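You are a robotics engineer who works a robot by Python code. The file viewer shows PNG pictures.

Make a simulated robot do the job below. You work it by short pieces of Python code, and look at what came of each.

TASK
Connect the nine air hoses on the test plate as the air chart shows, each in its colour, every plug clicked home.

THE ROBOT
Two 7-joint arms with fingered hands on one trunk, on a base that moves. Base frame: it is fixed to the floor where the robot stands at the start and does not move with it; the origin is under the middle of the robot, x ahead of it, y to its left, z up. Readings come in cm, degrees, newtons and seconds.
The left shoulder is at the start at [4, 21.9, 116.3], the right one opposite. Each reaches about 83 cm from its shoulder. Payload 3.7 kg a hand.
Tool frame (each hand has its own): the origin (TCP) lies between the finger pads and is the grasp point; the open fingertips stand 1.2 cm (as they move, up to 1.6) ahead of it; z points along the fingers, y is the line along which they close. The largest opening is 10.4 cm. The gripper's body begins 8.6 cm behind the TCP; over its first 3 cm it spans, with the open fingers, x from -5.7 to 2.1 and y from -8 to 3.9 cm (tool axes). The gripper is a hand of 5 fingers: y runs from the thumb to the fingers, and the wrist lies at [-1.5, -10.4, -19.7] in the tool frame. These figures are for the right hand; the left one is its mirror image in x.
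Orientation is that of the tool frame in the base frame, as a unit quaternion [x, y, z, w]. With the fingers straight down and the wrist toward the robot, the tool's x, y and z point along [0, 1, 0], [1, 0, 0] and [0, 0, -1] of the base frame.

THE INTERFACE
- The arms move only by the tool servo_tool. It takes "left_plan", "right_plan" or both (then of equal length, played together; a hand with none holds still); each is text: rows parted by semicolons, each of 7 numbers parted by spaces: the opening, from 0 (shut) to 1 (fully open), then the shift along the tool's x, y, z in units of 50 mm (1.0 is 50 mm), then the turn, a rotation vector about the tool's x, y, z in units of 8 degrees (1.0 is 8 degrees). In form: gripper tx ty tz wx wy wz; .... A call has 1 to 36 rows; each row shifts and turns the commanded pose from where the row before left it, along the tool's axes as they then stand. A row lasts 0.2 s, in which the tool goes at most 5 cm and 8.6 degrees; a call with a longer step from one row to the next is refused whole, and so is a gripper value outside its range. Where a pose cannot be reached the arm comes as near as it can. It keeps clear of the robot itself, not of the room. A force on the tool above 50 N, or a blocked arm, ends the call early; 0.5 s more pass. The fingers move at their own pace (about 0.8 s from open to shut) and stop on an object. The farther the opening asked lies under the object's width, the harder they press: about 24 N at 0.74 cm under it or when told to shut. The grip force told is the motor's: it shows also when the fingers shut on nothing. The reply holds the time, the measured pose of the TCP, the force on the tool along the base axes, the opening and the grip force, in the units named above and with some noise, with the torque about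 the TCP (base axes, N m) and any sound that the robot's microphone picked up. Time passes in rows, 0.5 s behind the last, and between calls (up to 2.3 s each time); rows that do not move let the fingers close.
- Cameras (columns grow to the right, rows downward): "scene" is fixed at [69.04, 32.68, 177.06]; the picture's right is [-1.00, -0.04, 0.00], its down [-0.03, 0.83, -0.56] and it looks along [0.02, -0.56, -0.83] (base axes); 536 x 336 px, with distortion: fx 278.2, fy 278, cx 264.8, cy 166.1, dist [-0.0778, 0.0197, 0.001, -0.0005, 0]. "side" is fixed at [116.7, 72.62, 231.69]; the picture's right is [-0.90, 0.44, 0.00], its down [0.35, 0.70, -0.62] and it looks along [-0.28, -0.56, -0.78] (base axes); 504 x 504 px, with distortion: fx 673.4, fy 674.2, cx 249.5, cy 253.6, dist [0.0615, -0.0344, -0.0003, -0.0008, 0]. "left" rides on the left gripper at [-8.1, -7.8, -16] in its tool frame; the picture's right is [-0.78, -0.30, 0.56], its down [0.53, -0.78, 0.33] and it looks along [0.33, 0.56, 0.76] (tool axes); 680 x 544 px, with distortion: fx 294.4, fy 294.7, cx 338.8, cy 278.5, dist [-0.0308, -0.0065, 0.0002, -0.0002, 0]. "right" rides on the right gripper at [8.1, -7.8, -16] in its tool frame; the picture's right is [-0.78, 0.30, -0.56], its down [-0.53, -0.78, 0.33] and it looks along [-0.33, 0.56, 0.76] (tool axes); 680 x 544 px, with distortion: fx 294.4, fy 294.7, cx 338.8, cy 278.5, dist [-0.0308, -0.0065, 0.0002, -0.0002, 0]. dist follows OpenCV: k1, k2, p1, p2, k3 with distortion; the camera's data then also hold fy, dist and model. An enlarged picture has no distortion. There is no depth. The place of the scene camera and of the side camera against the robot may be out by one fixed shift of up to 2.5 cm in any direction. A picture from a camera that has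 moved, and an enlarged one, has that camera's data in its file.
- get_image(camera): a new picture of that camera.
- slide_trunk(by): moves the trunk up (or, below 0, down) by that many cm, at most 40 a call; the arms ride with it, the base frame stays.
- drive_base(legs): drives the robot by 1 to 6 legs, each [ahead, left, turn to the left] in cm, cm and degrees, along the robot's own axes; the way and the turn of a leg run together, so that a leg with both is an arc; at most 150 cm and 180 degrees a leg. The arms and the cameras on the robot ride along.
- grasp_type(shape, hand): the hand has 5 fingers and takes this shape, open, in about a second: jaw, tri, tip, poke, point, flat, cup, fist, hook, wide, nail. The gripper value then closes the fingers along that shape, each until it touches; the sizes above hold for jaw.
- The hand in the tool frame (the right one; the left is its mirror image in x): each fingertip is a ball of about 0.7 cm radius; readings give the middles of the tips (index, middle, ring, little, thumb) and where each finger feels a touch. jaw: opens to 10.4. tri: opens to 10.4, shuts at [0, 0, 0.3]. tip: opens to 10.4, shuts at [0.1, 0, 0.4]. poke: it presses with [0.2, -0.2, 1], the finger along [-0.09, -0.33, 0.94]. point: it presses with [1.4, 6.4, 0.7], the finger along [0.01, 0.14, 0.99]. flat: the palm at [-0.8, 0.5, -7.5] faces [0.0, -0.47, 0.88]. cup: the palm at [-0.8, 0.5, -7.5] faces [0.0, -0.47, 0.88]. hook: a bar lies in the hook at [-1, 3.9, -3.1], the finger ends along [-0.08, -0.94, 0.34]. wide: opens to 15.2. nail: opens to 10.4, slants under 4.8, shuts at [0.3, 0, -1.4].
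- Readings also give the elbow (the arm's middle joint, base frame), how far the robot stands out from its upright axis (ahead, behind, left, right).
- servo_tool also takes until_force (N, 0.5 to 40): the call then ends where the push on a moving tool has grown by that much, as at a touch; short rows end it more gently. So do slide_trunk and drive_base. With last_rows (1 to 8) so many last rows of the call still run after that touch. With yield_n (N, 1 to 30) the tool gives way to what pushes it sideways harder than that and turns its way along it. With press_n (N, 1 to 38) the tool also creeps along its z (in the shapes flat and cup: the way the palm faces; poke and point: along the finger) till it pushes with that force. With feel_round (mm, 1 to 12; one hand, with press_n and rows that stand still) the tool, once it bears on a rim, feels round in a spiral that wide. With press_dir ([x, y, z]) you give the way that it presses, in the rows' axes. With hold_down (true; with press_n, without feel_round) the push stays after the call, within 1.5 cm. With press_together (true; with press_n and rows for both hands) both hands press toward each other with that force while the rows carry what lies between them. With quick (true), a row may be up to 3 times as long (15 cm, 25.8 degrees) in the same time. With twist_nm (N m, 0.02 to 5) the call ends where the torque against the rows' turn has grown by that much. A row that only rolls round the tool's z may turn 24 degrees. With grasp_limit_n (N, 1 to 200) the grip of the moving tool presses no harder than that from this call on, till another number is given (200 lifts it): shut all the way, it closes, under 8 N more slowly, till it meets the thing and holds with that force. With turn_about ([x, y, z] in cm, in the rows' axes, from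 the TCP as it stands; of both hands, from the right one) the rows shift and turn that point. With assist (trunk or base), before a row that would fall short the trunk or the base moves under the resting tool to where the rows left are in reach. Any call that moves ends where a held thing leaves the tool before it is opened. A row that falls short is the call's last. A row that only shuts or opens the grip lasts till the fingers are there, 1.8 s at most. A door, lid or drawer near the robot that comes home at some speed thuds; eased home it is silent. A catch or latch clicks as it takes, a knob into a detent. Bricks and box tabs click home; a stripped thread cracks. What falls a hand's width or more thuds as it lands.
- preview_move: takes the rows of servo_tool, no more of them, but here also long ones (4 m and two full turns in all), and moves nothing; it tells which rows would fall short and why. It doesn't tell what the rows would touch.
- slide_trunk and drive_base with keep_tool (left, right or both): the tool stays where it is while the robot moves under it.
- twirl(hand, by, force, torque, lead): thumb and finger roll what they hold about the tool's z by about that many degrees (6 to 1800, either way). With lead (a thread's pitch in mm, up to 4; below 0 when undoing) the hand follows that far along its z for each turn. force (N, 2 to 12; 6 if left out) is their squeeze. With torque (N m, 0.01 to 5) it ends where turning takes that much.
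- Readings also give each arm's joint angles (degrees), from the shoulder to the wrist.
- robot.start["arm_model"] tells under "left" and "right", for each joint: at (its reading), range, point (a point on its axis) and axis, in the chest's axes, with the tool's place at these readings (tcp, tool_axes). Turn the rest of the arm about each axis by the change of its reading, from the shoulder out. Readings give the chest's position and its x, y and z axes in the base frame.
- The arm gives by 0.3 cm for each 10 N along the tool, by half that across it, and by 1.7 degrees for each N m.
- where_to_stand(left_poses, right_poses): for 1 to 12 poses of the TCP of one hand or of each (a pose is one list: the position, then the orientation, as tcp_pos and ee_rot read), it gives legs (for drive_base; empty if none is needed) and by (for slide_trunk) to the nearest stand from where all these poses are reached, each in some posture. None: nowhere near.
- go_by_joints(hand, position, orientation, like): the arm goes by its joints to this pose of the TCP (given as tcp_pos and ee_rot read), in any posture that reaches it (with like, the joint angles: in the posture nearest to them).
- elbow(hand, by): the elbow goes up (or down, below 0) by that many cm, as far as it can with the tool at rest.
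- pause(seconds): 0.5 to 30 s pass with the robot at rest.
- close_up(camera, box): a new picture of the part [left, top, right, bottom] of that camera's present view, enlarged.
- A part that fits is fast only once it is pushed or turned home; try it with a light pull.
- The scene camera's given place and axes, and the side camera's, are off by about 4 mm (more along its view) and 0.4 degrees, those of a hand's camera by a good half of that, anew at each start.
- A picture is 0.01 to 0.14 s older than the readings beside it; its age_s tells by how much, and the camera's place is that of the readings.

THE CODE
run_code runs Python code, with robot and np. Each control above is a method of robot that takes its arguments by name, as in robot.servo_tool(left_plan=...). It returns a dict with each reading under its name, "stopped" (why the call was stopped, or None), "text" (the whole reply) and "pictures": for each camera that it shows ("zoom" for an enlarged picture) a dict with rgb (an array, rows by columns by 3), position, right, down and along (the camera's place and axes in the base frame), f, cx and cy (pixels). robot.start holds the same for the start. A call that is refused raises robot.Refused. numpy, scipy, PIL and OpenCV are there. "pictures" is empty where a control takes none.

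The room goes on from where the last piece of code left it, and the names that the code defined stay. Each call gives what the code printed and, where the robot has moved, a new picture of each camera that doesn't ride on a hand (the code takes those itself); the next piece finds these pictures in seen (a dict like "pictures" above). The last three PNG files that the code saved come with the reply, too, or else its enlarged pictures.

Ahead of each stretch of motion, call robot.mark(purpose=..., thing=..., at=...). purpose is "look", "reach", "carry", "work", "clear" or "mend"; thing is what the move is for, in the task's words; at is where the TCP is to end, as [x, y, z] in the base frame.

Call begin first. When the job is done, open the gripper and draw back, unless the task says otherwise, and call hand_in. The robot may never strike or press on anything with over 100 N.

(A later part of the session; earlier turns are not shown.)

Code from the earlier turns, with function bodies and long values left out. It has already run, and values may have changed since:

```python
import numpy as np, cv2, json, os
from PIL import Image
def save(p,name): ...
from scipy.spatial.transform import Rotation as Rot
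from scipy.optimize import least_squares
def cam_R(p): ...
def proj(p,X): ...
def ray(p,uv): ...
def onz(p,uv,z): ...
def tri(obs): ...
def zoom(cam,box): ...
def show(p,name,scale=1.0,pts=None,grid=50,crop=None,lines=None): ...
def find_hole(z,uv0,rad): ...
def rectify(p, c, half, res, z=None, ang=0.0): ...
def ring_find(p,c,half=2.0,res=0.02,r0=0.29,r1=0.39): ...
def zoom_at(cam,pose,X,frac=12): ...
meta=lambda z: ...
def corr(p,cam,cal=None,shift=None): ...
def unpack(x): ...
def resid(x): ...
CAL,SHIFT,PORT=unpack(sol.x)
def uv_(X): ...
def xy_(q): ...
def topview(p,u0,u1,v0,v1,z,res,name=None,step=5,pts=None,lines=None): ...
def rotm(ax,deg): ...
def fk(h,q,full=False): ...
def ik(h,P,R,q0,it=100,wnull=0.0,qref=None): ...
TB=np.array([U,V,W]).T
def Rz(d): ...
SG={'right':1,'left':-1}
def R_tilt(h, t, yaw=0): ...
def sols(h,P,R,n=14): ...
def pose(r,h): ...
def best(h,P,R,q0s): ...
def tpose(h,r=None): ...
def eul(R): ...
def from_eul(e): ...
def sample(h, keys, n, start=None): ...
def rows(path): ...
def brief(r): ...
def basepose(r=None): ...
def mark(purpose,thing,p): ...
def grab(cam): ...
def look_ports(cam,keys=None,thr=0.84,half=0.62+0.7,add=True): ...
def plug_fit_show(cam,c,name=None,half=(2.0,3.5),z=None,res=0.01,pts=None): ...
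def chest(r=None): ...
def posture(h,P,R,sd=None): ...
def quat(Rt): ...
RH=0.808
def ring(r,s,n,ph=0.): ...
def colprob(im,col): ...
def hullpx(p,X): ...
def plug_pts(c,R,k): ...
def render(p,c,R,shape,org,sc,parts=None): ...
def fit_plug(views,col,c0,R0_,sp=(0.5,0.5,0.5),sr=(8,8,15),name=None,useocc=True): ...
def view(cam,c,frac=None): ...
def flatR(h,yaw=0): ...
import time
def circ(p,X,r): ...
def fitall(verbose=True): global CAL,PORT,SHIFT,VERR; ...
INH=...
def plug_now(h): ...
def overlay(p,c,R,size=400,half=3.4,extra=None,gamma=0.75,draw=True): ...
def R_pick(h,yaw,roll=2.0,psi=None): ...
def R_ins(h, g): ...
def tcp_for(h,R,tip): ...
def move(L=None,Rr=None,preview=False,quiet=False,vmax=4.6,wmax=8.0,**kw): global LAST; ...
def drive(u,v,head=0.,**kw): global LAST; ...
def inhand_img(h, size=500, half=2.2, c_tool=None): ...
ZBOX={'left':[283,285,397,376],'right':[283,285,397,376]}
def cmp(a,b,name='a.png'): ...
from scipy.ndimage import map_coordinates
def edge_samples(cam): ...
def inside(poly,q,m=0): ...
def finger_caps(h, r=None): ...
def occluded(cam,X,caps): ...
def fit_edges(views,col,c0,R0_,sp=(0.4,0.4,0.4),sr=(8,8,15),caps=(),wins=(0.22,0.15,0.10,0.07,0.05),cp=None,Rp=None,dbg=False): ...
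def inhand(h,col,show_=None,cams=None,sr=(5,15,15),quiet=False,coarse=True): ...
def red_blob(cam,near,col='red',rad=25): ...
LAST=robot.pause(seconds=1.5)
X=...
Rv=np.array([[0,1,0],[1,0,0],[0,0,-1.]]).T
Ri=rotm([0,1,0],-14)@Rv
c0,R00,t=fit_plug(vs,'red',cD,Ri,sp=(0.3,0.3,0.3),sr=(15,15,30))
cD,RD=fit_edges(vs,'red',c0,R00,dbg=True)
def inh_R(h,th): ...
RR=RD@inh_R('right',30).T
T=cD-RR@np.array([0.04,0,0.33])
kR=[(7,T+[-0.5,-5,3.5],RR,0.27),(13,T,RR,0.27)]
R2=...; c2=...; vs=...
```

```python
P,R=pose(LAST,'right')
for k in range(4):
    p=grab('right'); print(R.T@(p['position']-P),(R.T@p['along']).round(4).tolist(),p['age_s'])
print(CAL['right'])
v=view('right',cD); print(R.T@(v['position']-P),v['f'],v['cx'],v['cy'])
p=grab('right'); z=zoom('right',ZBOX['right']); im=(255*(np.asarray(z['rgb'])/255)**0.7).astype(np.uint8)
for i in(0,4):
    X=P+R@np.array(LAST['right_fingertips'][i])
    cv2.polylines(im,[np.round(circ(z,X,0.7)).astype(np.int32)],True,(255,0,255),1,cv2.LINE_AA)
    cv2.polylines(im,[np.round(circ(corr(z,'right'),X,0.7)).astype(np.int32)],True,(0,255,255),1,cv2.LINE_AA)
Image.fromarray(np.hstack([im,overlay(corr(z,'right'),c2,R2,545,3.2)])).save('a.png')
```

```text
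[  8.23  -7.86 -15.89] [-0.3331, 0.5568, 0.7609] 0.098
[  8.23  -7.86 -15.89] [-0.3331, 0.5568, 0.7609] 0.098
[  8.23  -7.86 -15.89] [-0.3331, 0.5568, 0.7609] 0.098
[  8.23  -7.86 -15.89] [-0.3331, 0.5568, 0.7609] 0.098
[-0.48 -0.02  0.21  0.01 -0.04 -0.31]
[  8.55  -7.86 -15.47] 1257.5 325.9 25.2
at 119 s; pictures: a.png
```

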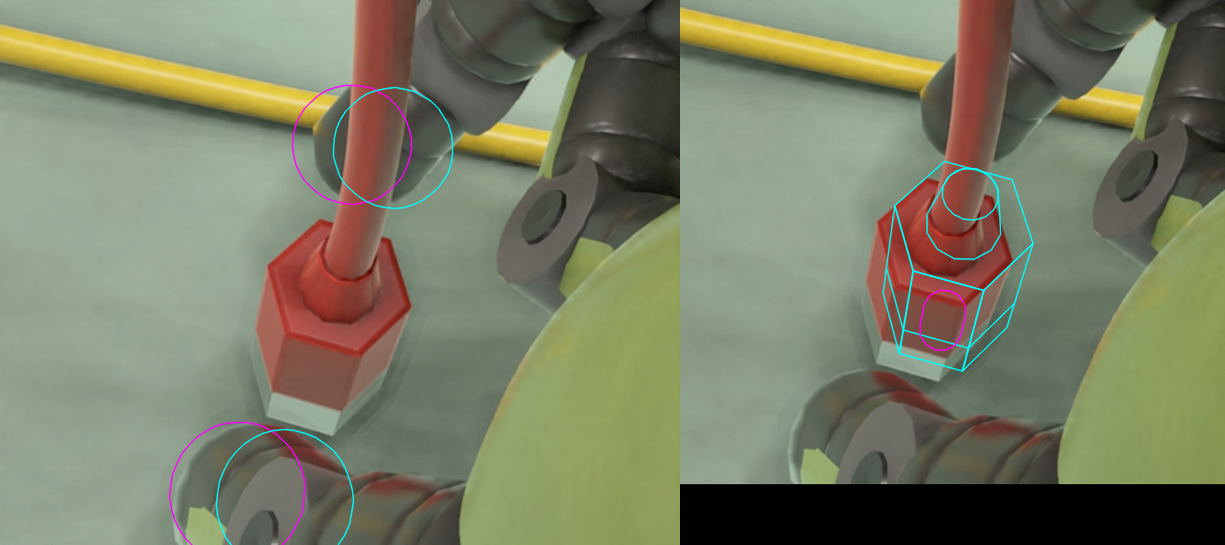

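```python
def ortho(M): u,_,vt=np.linalg.svd(M); return u@vt
MOUNT={'right':(np.array([8.1,-7.8,-16.]),ortho(np.array([[-0.7772,0.2955,-0.5556],[-0.5337,-0.7772,0.3333],[-0.3333,0.5558,0.7615]]))),
       'left':(np.array([-8.1,-7.8,-16.]),ortho(np.array([[-0.7772,-0.2955,0.5556],[0.5337,-0.7772,0.3333],[0.3333,0.5558,0.7615]])))}
def tie(p,cam):
    if cam in MOUNT:
        P,R=pose(LAST,cam); p=dict(p); p['rep']=p['position']; p['position']=P+R@MOUNT[cam][0]; p['right'],p['down'],p['along']=MOUNT[cam][1]@R.T
    return p
def grab(cam): return tie(robot.get_image(camera=cam)['pictures'][cam],cam)
def zoom(cam,box): return tie(robot.close_up(camera=cam,box=[int(round(b)) for b in box])['pictures']['zoom'],cam)
mark('mend','red hose, right plug',tpose('right')[0])
r=move(Rr=[(1,None,None,0.14),(2,None,None,0.0),(4,None,None,0.0)],grasp_limit_n=200); print(r['right_fingertips'])
vs=[view(c,cD) for c in('right','side','scene')]
c2,R2=fit_edges(vs[1:],'red',c2,R2,caps=finger_caps('right'),dbg=True); P,R=tpose('right'); print(c2,'in hand',R.T@(c2-P),R.T@R2[:,2])
INH['right']=(R.T@(c2-P),R.T@R2)
ft=[P+R@np.array(r['right_fingertips'][i]) for i in(0,4)]
Image.fromarray(np.hstack([overlay(v,c2,R2,500,2.6,extra=ft) for v in vs])).save('a.png')
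```

```text
t=120.6 stopped=stopped in row 2 (right hand): the held thing left the tool; the commanded pose is now the measured one
 l P[ 65.3   20.18 132.32] e[-0. 45. -0.] F[-0.   0.1 -0.4] w=0.93 gf=10.8 q[ 146    8 -107   90   94 -108   48]
 r P[66.23 14.74 89.06] e[  0.8  30.5 -11.5] F[ 0.4 -0.   0.2] w=0.00 gf=0.0 q[ 41  27 -75 118   0 -69  99]
  | left_mean force: [0.12, -0.2, -0.27]
  | left_touch: [[-0.52, 0.67, -0.87], -, -, -, [-0.34, -0.65, -1.25]]
  | right_mean force: [0.11, -0.09, -0.05]
  | right joints allow a turn about the tool's z of: [100.0, -350.0]
  | stops so far: 2
  | stopped in row 2 (right hand): the held thing left the tool; the commanded pose is now the measured one
[[0.14, 0.81, 0.42], [-0.87, -0.41, -4.68], [-2.53, -0.7, -5.62], [-3.61, -0.82, -6.15], [-0.03, -0.77, 0.26]]
edges 26 inliers 26
[66.37 14.72 88.72] in hand [-0.19  0.08  0.3 ] [-0.52 -0.01  0.85]
at 121 s; pictures: scene, side, a.png
```

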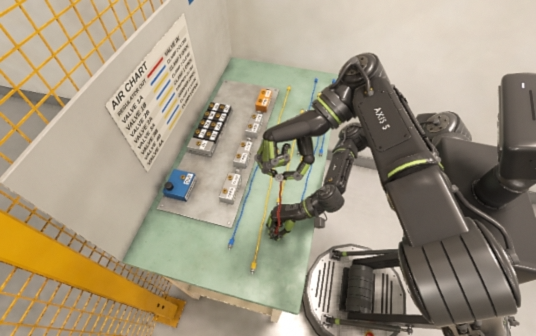

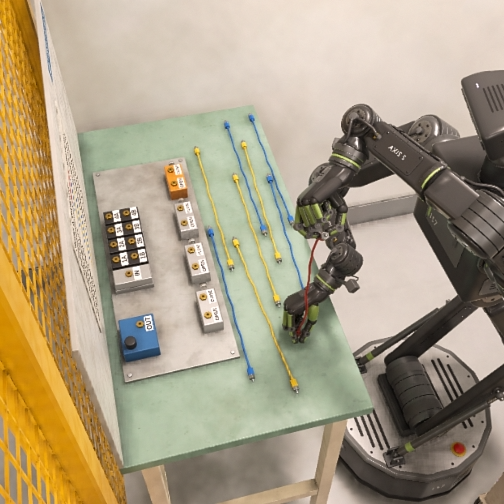

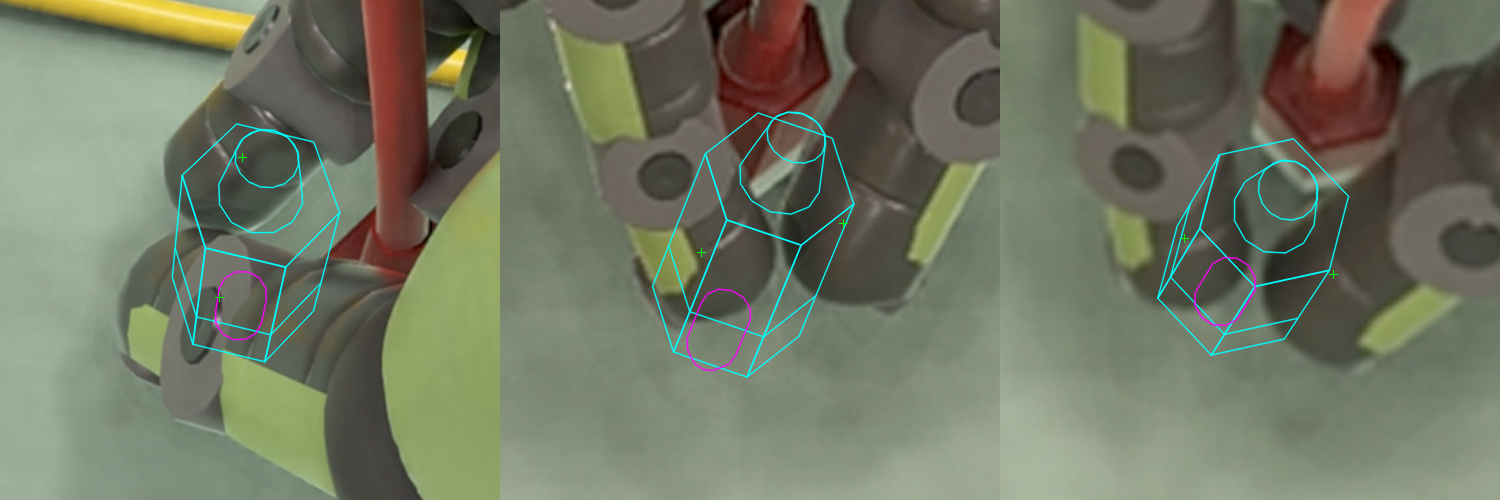

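```python
g=np.array([65.9,12.8,88.7]); vs=[view(c,g) for c in('right','side','scene')]
best_=None
c0,R00,t=fit_plug(vs[1:],'red',g,RD@rotm([0,0,1],30),sp=(0.6,0.6,0.2),sr=(20,20,30))
c2,R2=fit_edges(vs[1:],'red',c0,R00,caps=finger_caps('right'),dbg=True); print(c2,R2,'tip',c2+2.66*R2[:,2])
Image.fromarray(np.hstack([overlay(v,c2,R2,500,3.2) for v in vs])).save('a.png')
```

```text
edges 50 inliers 39
[65.78 12.73 88.97] [[ 0.79  0.58  0.18]
 [ 0.59 -0.8  -0.04]
 [ 0.12  0.14 -0.98]] tip [66.26 12.62 86.36]
at 121 s; pictures: a.png
```

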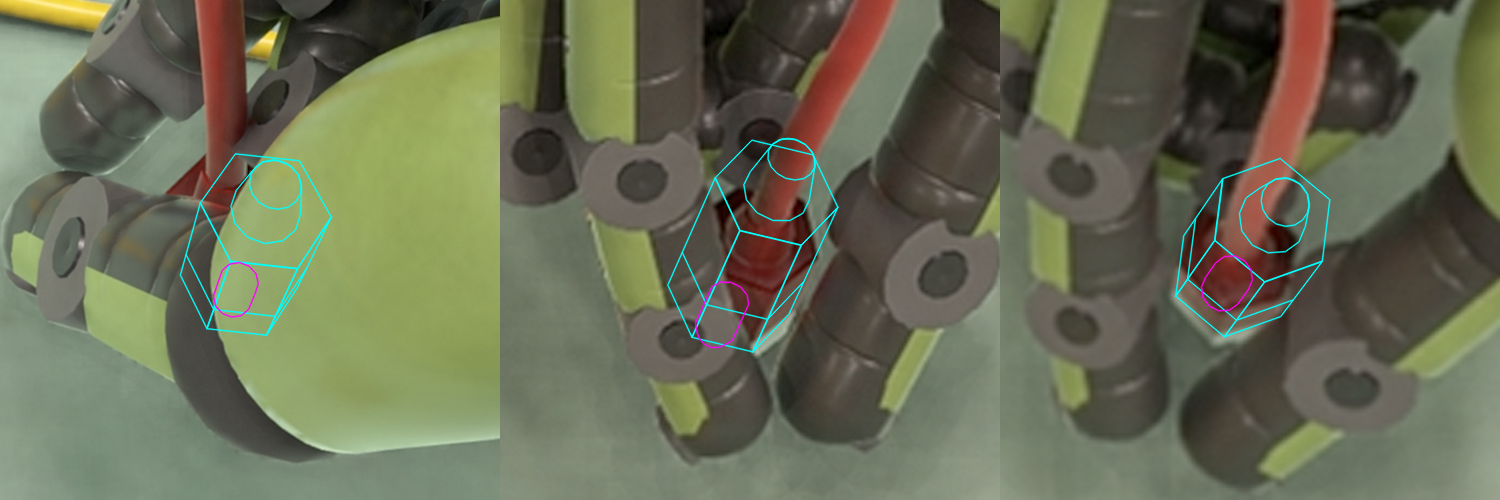

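```python
mark('mend','red hose, right plug',tpose('right')[0])
r=move(Rr=[(2,None,None,0.28),(4,None,None,0.28)])
g=np.array([66.0,13.6,88.65]); vs=[view(c,g) for c in('right','side','scene')]
c0,R00,t=fit_plug(vs,'red',g,RD@rotm([0,0,1],20),sp=(0.6,0.6,0.15),sr=(20,20,30))
c2,R2=fit_edges(vs,'red',c0,R00,caps=finger_caps('right'),dbg=True); print(c2,R2,'tip',c2+2.66*R2[:,2])
Image.fromarray(np.vstack([np.hstack([overlay(v,c2,R2,500,3.2,draw=d) for v in vs]) for d in(False,True)])).save('a.png')
```

```text
t=122.5 stopped=None
 l P[ 65.3   20.18 132.32] e[-0. 45. -0.] F[-0.6 -0.  -0.1] w=0.93 gf=11.2 q[ 146    8 -107   90   94 -108   48]
 r P[66.22 14.75 89.07] e[  0.8  30.5 -11.5] F[-0.2  0.4  0.2] w=2.65 gf=0.0 q[ 41  27 -75 118   0 -69  99]
  | left_mean force: [-0.07, -0.07, -0.29]
  | left_touch: [[-0.6, 0.6, -0.97], -, -, -, [-0.29, -0.69, -1.21]]
  | right_mean force: [0.06, 0.02, -0.04]
  | right joints allow a turn about the tool's z of: [100.0, -350.0]
  | stops so far: 2
edges 115 inliers 96
[65.98 12.94 88.57] [[ 0.92  0.4   0.03]
 [ 0.4  -0.89 -0.23]
 [-0.06  0.22 -0.97]] tip [66.07 12.34 85.98]
at 123 s; pictures: scene, side, a.png
```

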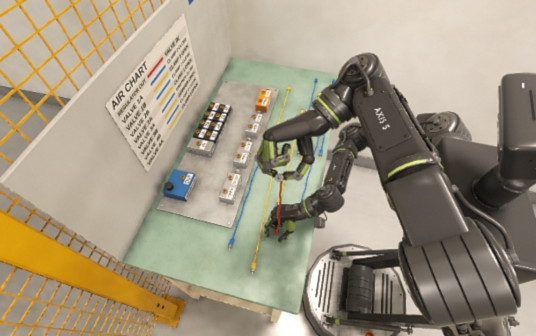

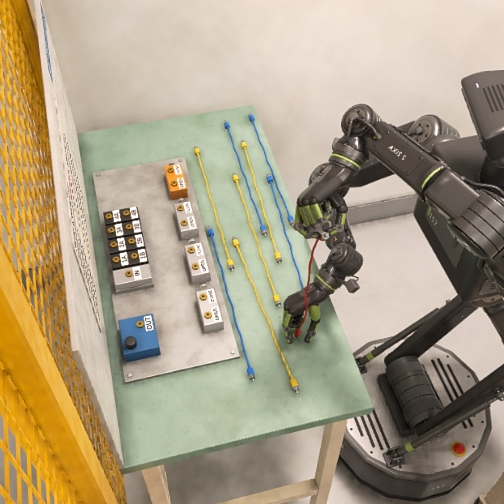

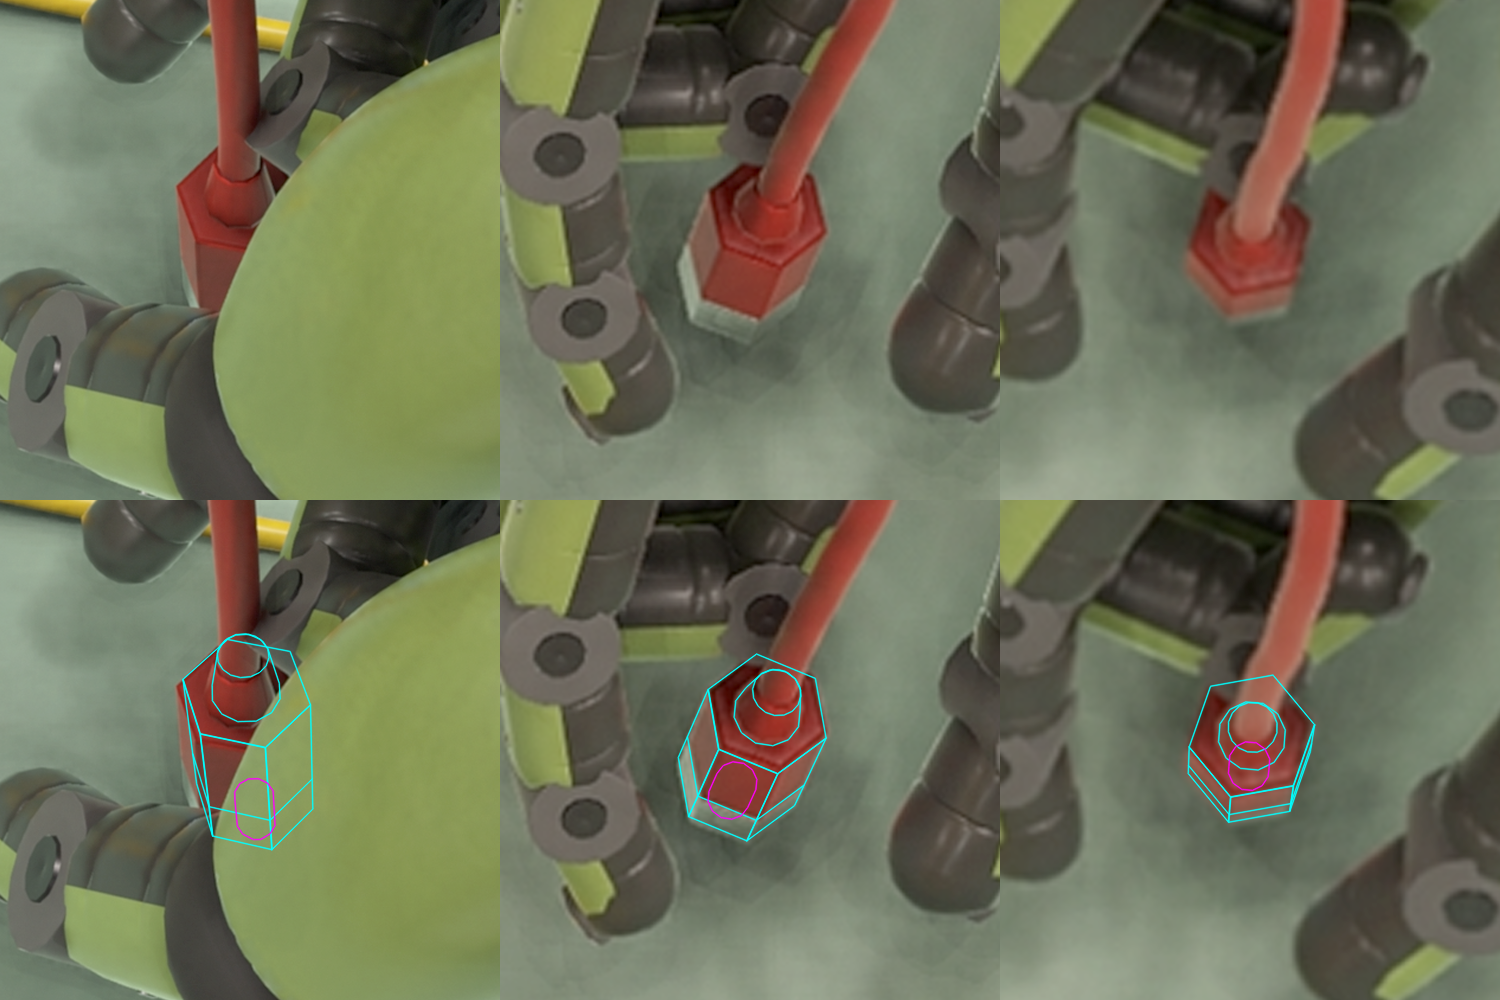

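```python
def edge_score(views,col,c,R,caps):
    s=0
    for p in views:
        im=cv2.GaussianBlur(255*(np.asarray(p['rgb']).astype(np.float32)/255)**0.6,(0,0),1.5)
        camw=TB.T@p['position']; X,T,K=edge_samples(R.T@(camw-c)); Xw=X@R.T+c; q=proj(p,Xw@TB.T); t=proj(p,(Xw+0.01*T@R.T)@TB.T)-q; t/=np.linalg.norm(t,axis=1)[:,None]; n=np.c_[-t[:,1],t[:,0]]
        ok=~occluded(camw,Xw,caps)
        f=lambda xy:np.stack([map_coordinates(im[...,ch],xy[:,::-1].T,order=1,mode='nearest') for ch in range(3)],1)
        g=np.linalg.norm(f(q+1.5*n)-f(q-1.5*n),axis=1)
        s+=np.mean(np.minimum(g[ok],25)) if ok.any() else 0
    return s
def fit_multi(vs,col,c,R,caps=(),rolls=(-20,0,20),tilts=((0,0),),**kw):
    out=[]
    for ro in rolls:
        for tx,ty in tilts:
            Ri=R@rotm([1,0,0],tx)@rotm([0,1,0],ty)@rotm([0,0,1],ro)
            cc,RR_=fit_edges(vs,col,c,Ri,caps=caps,wins=(0.3,0.22,0.15,0.10,0.07,0.05),**kw); out.append((edge_score(vs,col,cc,RR_,caps),cc,RR_))
    out.sort(key=lambda o:-o[0]); print('scores',[round(float(o[0]),1) for o in out]); return out[0][1],out[0][2]
c2,R2=fit_multi(vs[1:],'red',c2,R2,finger_caps('right'),tilts=((0,0),(10,0),(-10,0),(0,10),(0,-10)),sr=(15,15,30)); print(c2,R2,'tip',c2+2.66*R2[:,2])
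Image.fromarray(np.hstack([overlay(v,c2,R2,500,2.6) for v in vs])).save('a.png')
for k in range(6): y=R2@rotm([0,0,1],60*k)[:,1]; print(k,y,np.degrees(np.arctan2(y[1],y[0])))
```

```text
scores [40.9, 40.2, 40.2, 39.9, 39.8, 39.8, 39.8, 39.7, 39.7, 39.6, 37.1, 36.8, 32.1, 31.9, 26.5]
[66.01 12.99 88.65] [[ 0.61  0.79  0.09]
 [ 0.77 -0.56 -0.31]
 [-0.19  0.25 -0.95]] tip [66.24 12.17 86.13]
0 [ 0.79 -0.56  0.25] -35.59324239862077
1 [-0.14 -0.95  0.29] -98.17494273394792
2 [-0.92 -0.38  0.04] -157.43977735589982
3 [-0.79  0.56 -0.25] 144.40675760137924
4 [ 0.14  0.95 -0.29] 81.82505726605213
5 [ 0.92  0.38 -0.04] 22.560222644100147
at 123 s; pictures: a.png
```

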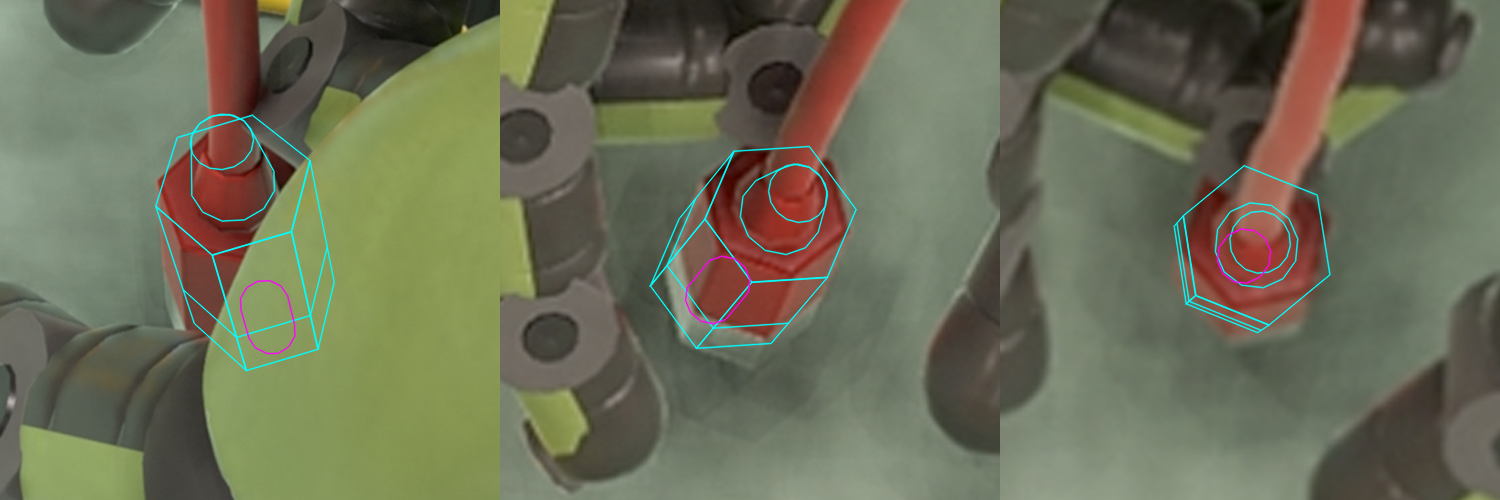

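```python
def frame(a,y):
    a=np.asarray(a,float); a=a/np.linalg.norm(a); y=np.asarray(y,float); y=y-a*(y@a); y/=np.linalg.norm(y); return np.array([np.cross(y,a),y,a]).T
def pnp(obs,c,R,sp=1.0,sr=30):
    def res(x):
        RR_=R@Rot.from_rotvec(x[3:]).as_matrix(); cc=c+x[:3]
        return np.concatenate([(proj(p,TB@(cc+RR_@np.asarray(X)))[0]-uv) for p,X,uv in obs]+[x[:3]/sp,np.degrees(x[3:])/sr])
    s=least_squares(res,np.zeros(6)); return c+s.x[:3],R@Rot.from_rotvec(s.x[3:]).as_matrix(),s.cost
cc,RR_=fit_edges(vs[1:],'red',np.array([65.97,13.05,88.62]),frame([0.08,-0.08,-1],[1,-0.1,0]),caps=(),wins=(0.2,0.15,0.1,0.07,0.05),dbg=True); print(cc,RR_,cc+2.66*RR_[:,2])
Image.fromarray(np.hstack([overlay(v,cc,RR_,500,2.6) for v in vs])).save('a.png')
```

```text
edges 86 inliers 70
[65.99 12.98 88.65] [[ 0.09  1.    0.04]
 [ 0.98 -0.08 -0.2 ]
 [-0.2   0.06 -0.98]] [66.1  12.44 86.05]
at 123 s; pictures: a.png
```

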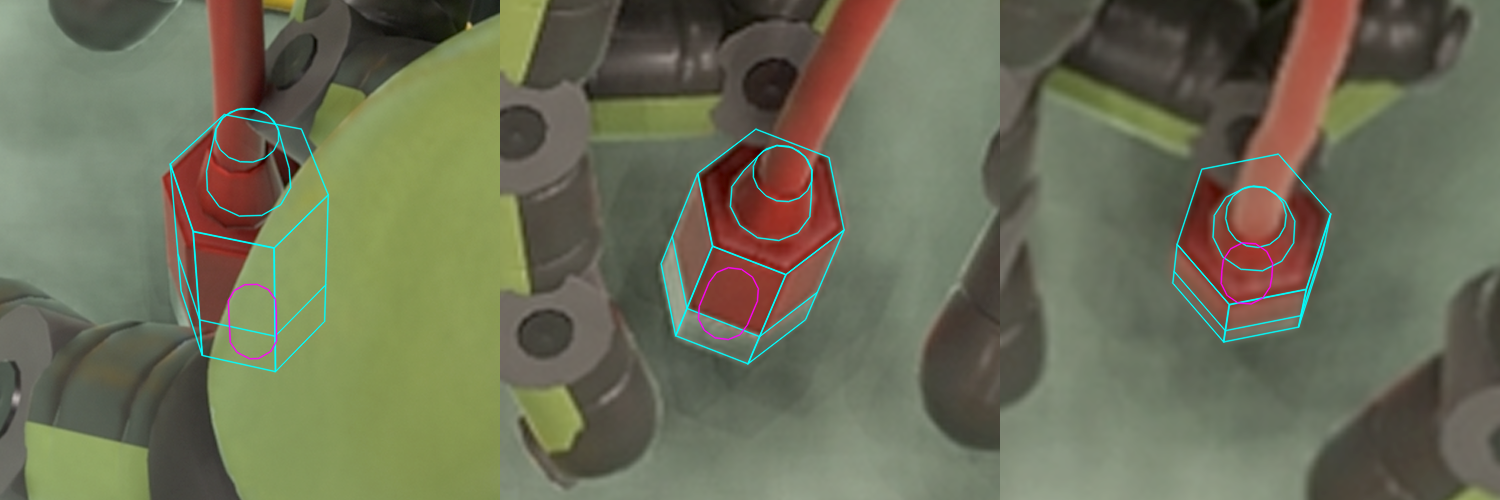

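```python
cD,RD=cc,RR_
RR=RD@inh_R('right',40).T; T=cD+0.15*RD[:,2]-RR@np.array([0.05,-0.05,0.42]); print(T,eul(RR))
mark('mend','red hose, right plug',T)
r=move(Rr=[(7,T,RR,0.22)]); print(r['right_fingertips'])
vs=[view(c,cD) for c in('right','side','scene')]
c2,R2=fit_edges(vs[1:],'red',cD,RD,caps=finger_caps('right'),dbg=True); P,R=tpose('right'); print(c2,R2[:,2],'in hand',R.T@(c2-P),R.T@R2[:,2])
ft=[P+R@np.array(r['right_fingertips'][i]) for i in(0,4)]; print('tips in plug frame',[R2.T@(f-c2) for f in ft])
Image.fromarray(np.hstack([overlay(v,c2,R2,500,2.8,extra=ft) for v in vs])).save('a.png')
```

```text
[66.01 12.7  88.85] [-2.73 28.55 -3.75]
t=124.3 stopped=None
 l P[ 65.3   20.17 132.32] e[-0. 45. -0.] F[ 0.  -0.6 -0.8] w=0.92 gf=11.1 q[ 146    8 -107   90   94 -108   48]
 r P[65.99 12.74 88.94] e[-3.  28.6 -3.9] F[ 0.7 -0.4  0.6] w=2.15 gf=0.0 q[ 43  30 -73 118  11 -71  96]
  | left_touch: [[-0.59, 0.59, -0.89], -, -, -, [-0.32, -0.77, -1.23]]
  | right joints allow a turn about the tool's z of: [100.0, -350.0]
  | stops so far: 2
[[0.02, 1.86, 0.49], [-0.87, -0.41, -4.68], [-2.53, -0.7, -5.62], [-3.64, -0.82, -6.08], [0.0, -2.01, 0.31]]
edges 60 inliers 56
[65.97 12.94 88.67] [ 0.02 -0.24 -0.97] in hand [ 0.05 -0.05  0.33] [-0.67 -0.02  0.74]
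tips in plug frame [array([-0.19,  1.91,  0.1 ]), array([ 0.23, -1.94,  0.06])]
at 124 s; pictures: scene, side, a.png
```

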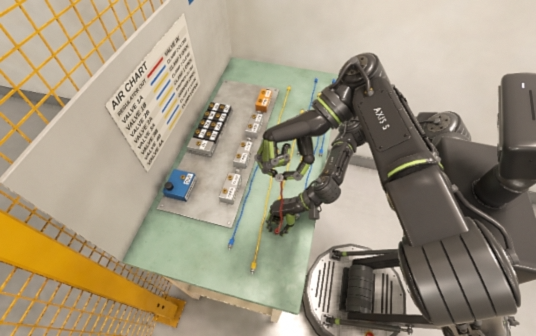

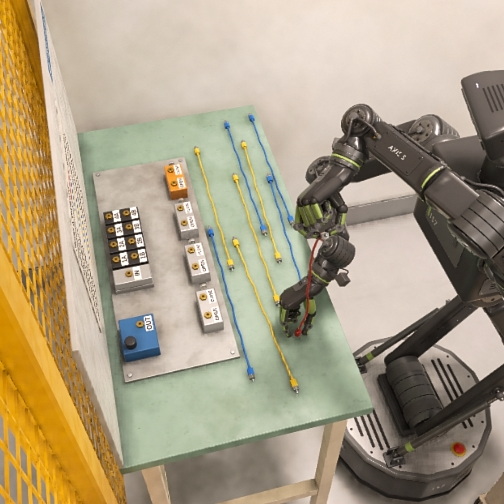

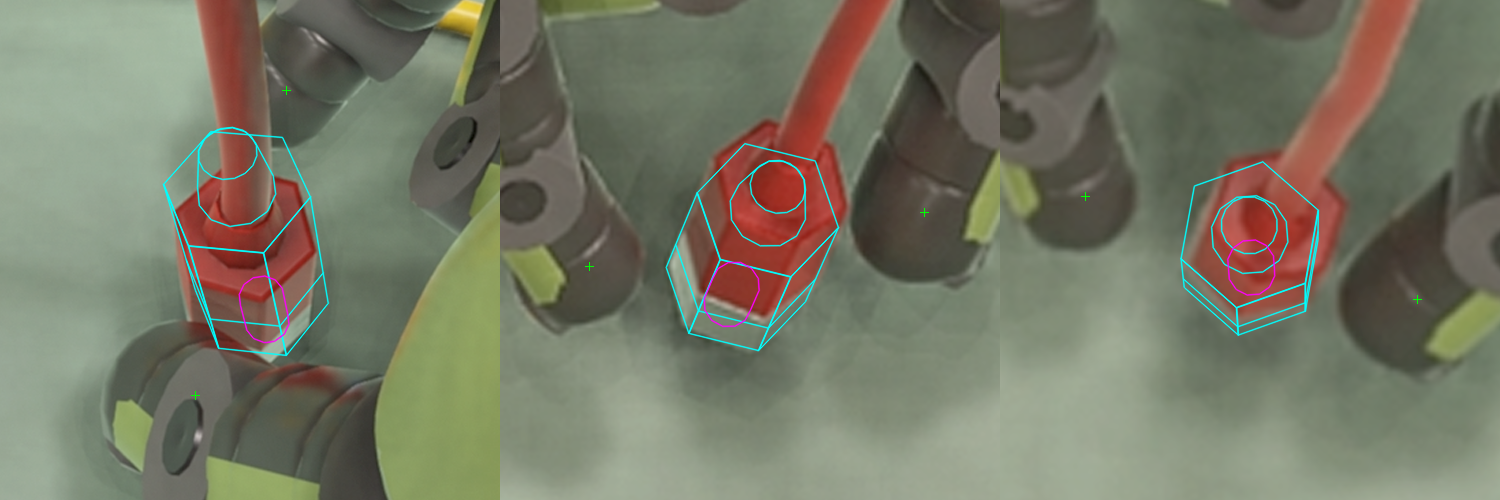

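```python
def _model():
    a,b,d=ring(RH,-0.9,6),ring(RH,0.9,6),ring(RH,1.7,6); N=[(a[i]+a[(i+1)%6])*[1,1,0]/1.4 for i in range(6)]
    P=[];T=[];N1=[];N2=[];Wt=[]
    def seg(p,q,n1,n2,n,w):
        for t in (np.arange(n)+.5)/n: P.append(p+t*(q-p)); T.append((q-p)/np.linalg.norm(q-p)); N1.append(n1); N2.append(n2); Wt.append(w)
    FP=[];FN=[];FC=[]
    for i in range(6):
        j=(i+1)%6
        seg(a[i],b[i],N[i],N[i-1],6,1); seg(b[i],d[i],N[i],N[i-1],3,0.7); seg(a[i],a[j],N[i],[0,0,-1],3,1); seg(b[i],b[j],N[i],N[i],3,1.3); seg(d[i],d[j],N[i],[0,0,1],3,0.7)
        for t in(0.15,0.5,0.85):
            for s in(-0.75,-0.25,0.25,0.75): FP.append(np.r_[(a[i]+t*(a[j]-a[i]))[:2],s]); FN.append(N[i]); FC.append(1)
            for s in(1.05,1.5): FP.append(np.r_[(a[i]+t*(a[j]-a[i]))[:2],s]); FN.append(N[i]); FC.append(0)
        FP.append(a[i]*[0.85,0.85,1]); FN.append([0,0,-1]); FC.append(1)
    for s in(-1.1,-1.4,-1.7): FP.append([0,0,s]); FN.append([0,0,0]); FC.append(1)
    return [np.array(x,float) for x in(P,T,N1,N2,Wt,FP,FN,FC)]
MP,MT,MN1,MN2,MW,FP,FN,FC=_model()
def prep(p,col,c,caps):
    ppc=np.linalg.norm(proj(p,TB@c+p['right'])-proj(p,TB@c)); s=40/ppc; cen=proj(p,TB@c)[0]; n=340
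    M=np.float32([[s,0,n/2-s*cen[0]],[0,s,n/2-s*cen[1]]]); src=np.asarray(p['rgb']).astype(np.uint8)
    if s<0.7: src=cv2.GaussianBlur(src,(0,0),0.4/s)
    im=cv2.warpAffine(src,M,(n,n),flags=cv2.INTER_CUBIC); pr=colprob(im,col)[0]
    g=cv2.GaussianBlur(255*(im.astype(np.float32)/255)**0.6,(0,0),0.9); gx=cv2.Sobel(g,cv2.CV_32F,1,0)/8; gy=cv2.Sobel(g,cv2.CV_32F,0,1)/8
    E=[]
    for k in range(12):
        t=k*np.pi/12; al=np.linalg.norm(gx*np.cos(t)+gy*np.sin(t),axis=2); ac=np.linalg.norm(-gx*np.sin(t)+gy*np.cos(t),axis=2)
        E.append(np.tanh(np.maximum(al-1.5*ac-0.7,0)/5))
    occ=np.zeros((n,n),np.uint8); dep=np.full((n,n),1e3,np.float32)
    for a,b,rad in caps:
        for t in np.linspace(0,1,6):
            X=TB@(a+t*(b-a))
            if (X-p['position'])@p['along']<1: continue
            q=circ(p,X,rad)@M[:,:2].T+M[:,2]; m=np.zeros((n,n),np.uint8); cv2.fillConvexPoly(m,np.round(q).astype(np.int32),1)
            dep=np.where(m>0,np.minimum(dep,np.linalg.norm(X-p['position'])-0.4),dep)
    K=np.array([[s*p['f'],0,s*p['cx']+M[0,2]],[0,s*p['f'],s*p['cy']+M[1,2]],[0,0,1]])@cam_R(p)@TB
    return dict(E=[np.array([cv2.GaussianBlur(e,(0,0),sg)*(1+0.35*sg) for e in E]) for sg in(3.0,1.0)],pr=cv2.GaussianBlur(pr,(0,0),1.5),dep=dep,K=K,cam=TB.T@p['position'],n=n)
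def pop_score(D,C,Rs,lvl):
    tot=np.zeros(len(C))
    for d in D:
        n=d['n']; camp=np.einsum('bji,bj->bi',Rs,d['cam']-C)
        def px(X):
            w=np.einsum('bij,bnj->bni',Rs,X if X.ndim==3 else np.broadcast_to(X,(len(C),)+X.shape))+(C-d['cam'])[:,None]; q=w@d['K'].T
            return q[...,:2]/q[...,2:],np.linalg.norm(w,axis=2)
        ix=lambda q:(np.clip(np.round(q[...,1]).astype(int),0,n-1),np.clip(np.round(q[...,0]).astype(int),0,n-1))
        w=camp/np.linalg.norm(camp,axis=1)[:,None]
        e=np.c_[-w[:,1],w[:,0],np.zeros(len(w))]; sn=np.linalg.norm(e,axis=1); e/=sn[:,None]+1e-9
        q,dist=px(MP); t=px(MP+0.05*MT)[0]-q; k=np.round((np.arctan2(t[...,1],t[...,0])+np.pi/2)/(np.pi/12)).astype(int)%12
        v1=w@MN1.T; v2=w@MN2.T; iy,ixx=ix(q); vis=(np.maximum(v1,v2)>0.03)&(d['dep'][iy,ixx]>dist)
        L=np.linalg.norm(t,axis=2)/2
        tot+=np.sum(vis*MW*L*(d['E'][lvl][k,iy,ixx]-0.2),1)
        ss=np.array([1.85,2.05,2.25,2.45]); X=np.concatenate([sg*0.275*e[:,None]+ss[None,:,None]*np.array([0,0,1.]) for sg in(1,-1)],1)
        q,dist=px(X); t=px(X+[0,0,0.05])[0]-q; k=np.round((np.arctan2(t[...,1],t[...,0])+np.pi/2)/(np.pi/12)).astype(int)%12; iy,ixx=ix(q)
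        vis=((w[:,2:]>0)|((X[...,2]-1.7)*sn[:,None]>0.7*np.abs(w[:,2:])))&(d['dep'][iy,ixx]>dist)
        tot+=np.sum(vis*sn[:,None]*(d['E'][lvl][k,iy,ixx]-0.2),1)
        q,dist=px(FP); iy,ixx=ix(q); f=np.where(np.abs(FN).sum(1)==0,0.7,np.clip(w@FN.T,0,1))*(d['dep'][iy,ixx]>dist); pr=d['pr'][iy,ixx]
        tot+=np.sum(f*np.where(FC==1,pr-0.6,0.3-pr),1)*1.0
    return tot
def search(views,col,c0,R0_,sp=(0.5,0.5,0.5),sr=(15,15,20),caps=(),prior=1.0,restarts=3,refine=True,wins=(0.08,0.06,0.05)):
    D=[prep(p,col,c0,caps) for p in views]; sg0=np.r_[sp,sr].astype(float); out=[]; rg=np.random.default_rng(1)
    for rs in range(restarts):
        mu=np.zeros(6); Cv=np.diag(sg0**2)
        for it in range(16):
            X=rg.multivariate_normal(mu,Cv,1200 if it<2 else 400)
            C=c0+X[:,:3]@R0_.T; Rs=R0_@Rot.from_rotvec(np.radians(X[:,3:]*[1,1,0])).as_matrix()@Rot.from_rotvec(np.radians(X[:,3:]*[0,0,1])).as_matrix()
            s=pop_score(D,C,Rs,0 if it<9 else 1)-prior*0.5*np.sum((X/sg0)**2,1); o=np.argsort(-s)[:25]
            d=X[o]-mu; mu=X[o].mean(0); Cv=0.25*Cv+0.75*(0.6*np.cov(X[o].T)+0.4*d.T@d/len(o))+np.diag((sg0*0.004)**2)
        out.append((s[o[0]],C[o[0]],Rs[o[0]]))
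    out.sort(key=lambda o:-o[0]); print('scores',[round(float(o[0]),1) for o in out],end=' '); _,c,R=out[0]
    if refine: c,R=fit_edges(views,col,c,R,sp=sp,sr=sr,caps=caps,wins=wins,cp=c0,Rp=R0_@rotm([0,0,1],np.degrees(Rot.from_matrix(R0_.T@R).as_rotvec()[2])),dbg=True)
    return c,R
t0=time.time()
c2,R2=search(vs,'red',cD,RD,caps=finger_caps('right')); print(time.time()-t0,c2,R2[:,2],'in hand',R.T@(c2-P),R.T@R2[:,2],c2+2.66*R2[:,2])
print('tips in plug frame',[R2.T@(f-c2) for f in ft])
Image.fromarray(np.hstack([overlay(v,c2,R2,500,2.8,extra=ft) for v in vs])).save('a.png')
```

```text
scores [86.8, 86.4, 86.3] edges 205 inliers 179
13.020892858505249 [65.81 12.74 88.73] [ 0.12 -0.09 -0.99] in hand [-0.11 -0.19  0.17] [-0.54  0.07  0.84] [66.13 12.51 86.1 ]
tips in plug frame [array([0.29, 2.03, 0.34]), array([ 0.16, -1.82, -0.07])]
at 124 s; pictures: a.png
```

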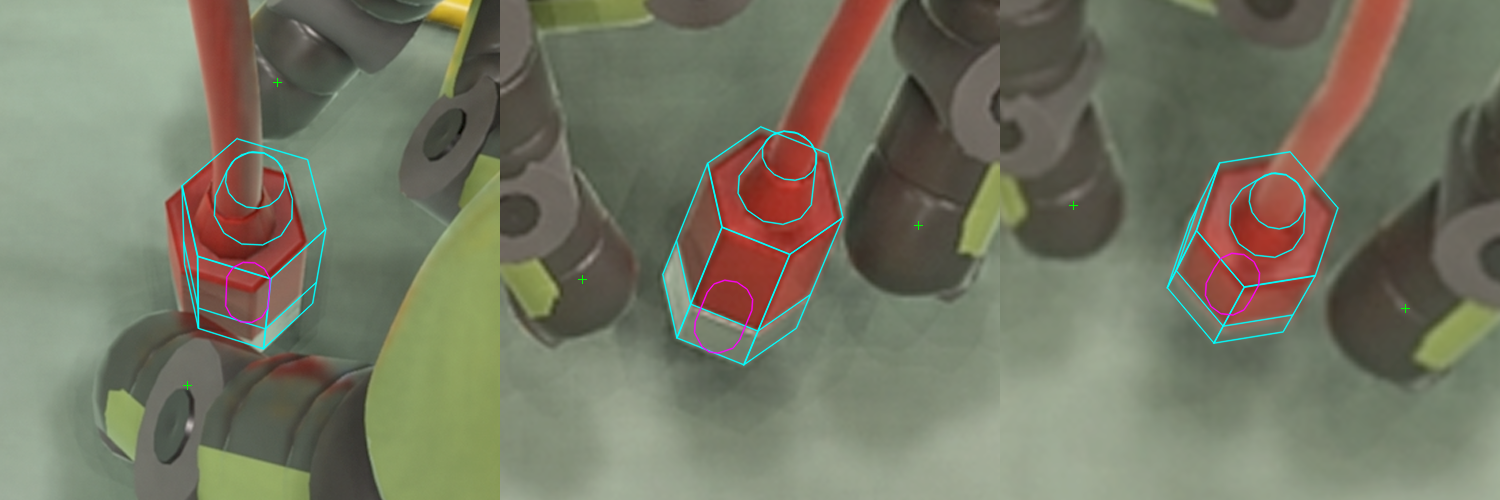

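```python
cD,RD=c2,R2; P,R=tpose('right'); T=P-0.32*RD[:,0]-0.1*RD[:,1]
mark('mend','red hose, right plug',T)
r=move(Rr=[(2,T,None,0.22),(3,T,None,0.0),(7,T,None,0.0)],grasp_limit_n=7); print(r['right_fingertips'])
def look_right(name='a.png',cams=('right','side','scene'),fit=('side','scene'),h='right',col='red',c=None,Rp=None):
    global cD,RD
    vs={k:view(k,cD) for k in cams}; P,R=tpose(h)
    cD,RD=search([vs[k] for k in fit],col,cD,RD,sp=(0.3,0.3,0.3),sr=(8,8,10),caps=finger_caps(h),restarts=2)
    ft=[P+R@np.array(LAST[h+'_fingertips'][i]) for i in(0,4)]
    print('plug',cD,RD[:,2],'in hand',R.T@(cD-P),R.T@RD[:,2],'tips in plug frame',[RD.T@(f-cD) for f in ft])
    im=np.hstack([overlay(v,cD,RD,450,2.6,extra=ft) for v in vs.values()])
    if name: Image.fromarray(im).save(name)
    return im
look_right(); a=inhand_img('right')
```

```text
t=126.4 stopped=None
 l P[ 65.3   20.17 132.32] e[-0. 45. -0.] F[-0.4  0.7 -0.1] w=0.88 gf=11.0 q[ 146    8 -107   90   94 -108   48]
 r P[65.92 12.47 88.82] e[-3.  28.6 -3.9] F[ 0.3 -0.  -0.8] w=0.88 gf=3.1 q[ 43  30 -73 119  11 -71  96]
  | left_mean force: [-0.1, -0.02, -0.42]
  | left_touch: [[-0.31, 0.57, -0.93], -, -, -, [-0.26, -0.72, -1.19]]
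  | right_mean force: [-0.18, 0.1, 0.27]
  | right_touch: [[0.17, 0.65, 0.63], -, -, -, [0.19, -0.91, 0.49]]
  | right joints allow a turn about the tool's z of: [100.0, -350.0]
  | stops so far: 2
[[0.02, 1.2, 0.46], [-0.9, -0.32, -5.53], [-2.52, -0.61, -6.09], [-3.63, -0.78, -6.66], [-0.06, -1.52, 0.27]]
scores [69.1, 69.1] edges 109 inliers 92
plug [65.85 12.87 88.65] [ 0.1  -0.13 -0.99] in hand [ 0.27 -0.11  0.33] [-0.58  0.05  0.81] tips in plug frame [array([-0.13,  1.3 ,  0.32]), array([-0.3 , -1.41,  0.07])]
at 126 s; pictures: scene, side, a.png
```

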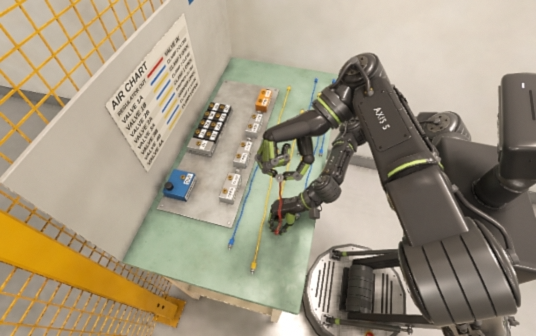

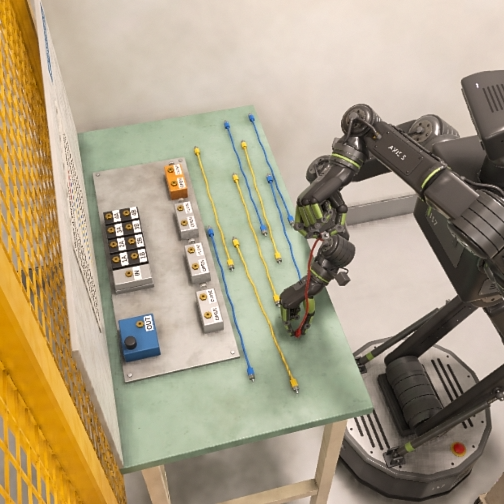

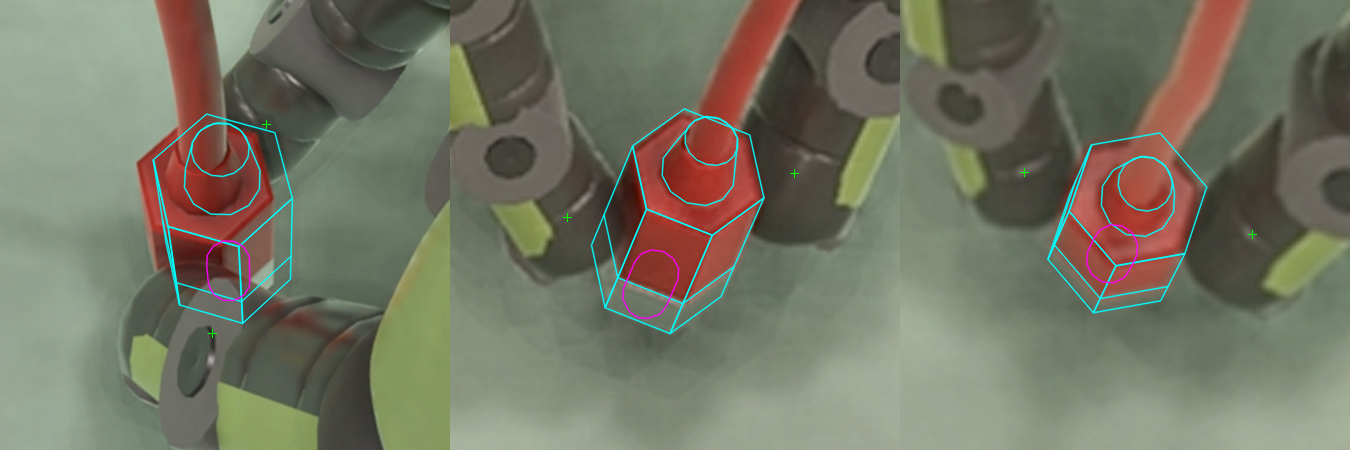

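```python
r=move(Rr=[(4,None,None,0.0)],grasp_limit_n=24); print(r['right_fingertips'])
b=inhand_img('right'); cmp(a,b,'b.png'); look_right()
```

```text
t=127.3 stopped=None
 l P[ 65.3   20.17 132.32] e[-0. 45. -0.] F[ 0.1 -0.5 -0.2] w=0.89 gf=10.9 q[ 146    8 -107   90   94 -108   48]
 r P[65.92 12.47 88.82] e[-3.  28.6 -3.9] F[-0.5 -0.1 -0.1] w=0.99 gf=10.9 q[ 43  30 -73 119  11 -71  96]
  | left_mean force: [0.04, 0.19, -0.38]
  | left_touch: [[-0.21, 0.6, -0.99], -, -, -, [-0.28, -0.69, -1.12]]
  | right_mean force: [-0.02, -0.29, -0.27]
  | right_touch: [[0.21, 0.71, 0.48], -, -, -, [0.2, -0.84, 0.39]]
  | right joints allow a turn about the tool's z of: [100.0, -350.0]
  | stops so far: 2
[[0.09, 1.09, 0.42], [-0.88, -0.2, -5.78], [-2.51, -0.5, -6.52], [-3.7, -0.46, -6.92], [0.03, -1.32, 0.14]]
scores [66.4, 66.0] edges 76 inliers 68
plug [65.91 12.93 88.65] [ 0.05 -0.15 -0.99] in hand [ 0.32 -0.06  0.36] [-0.6  0.   0.8] tips in plug frame [array([-0.19,  1.14,  0.19]), array([-0.33, -1.27, -0.01])]
at 127 s; pictures: scene, side, b.png, a.png
```

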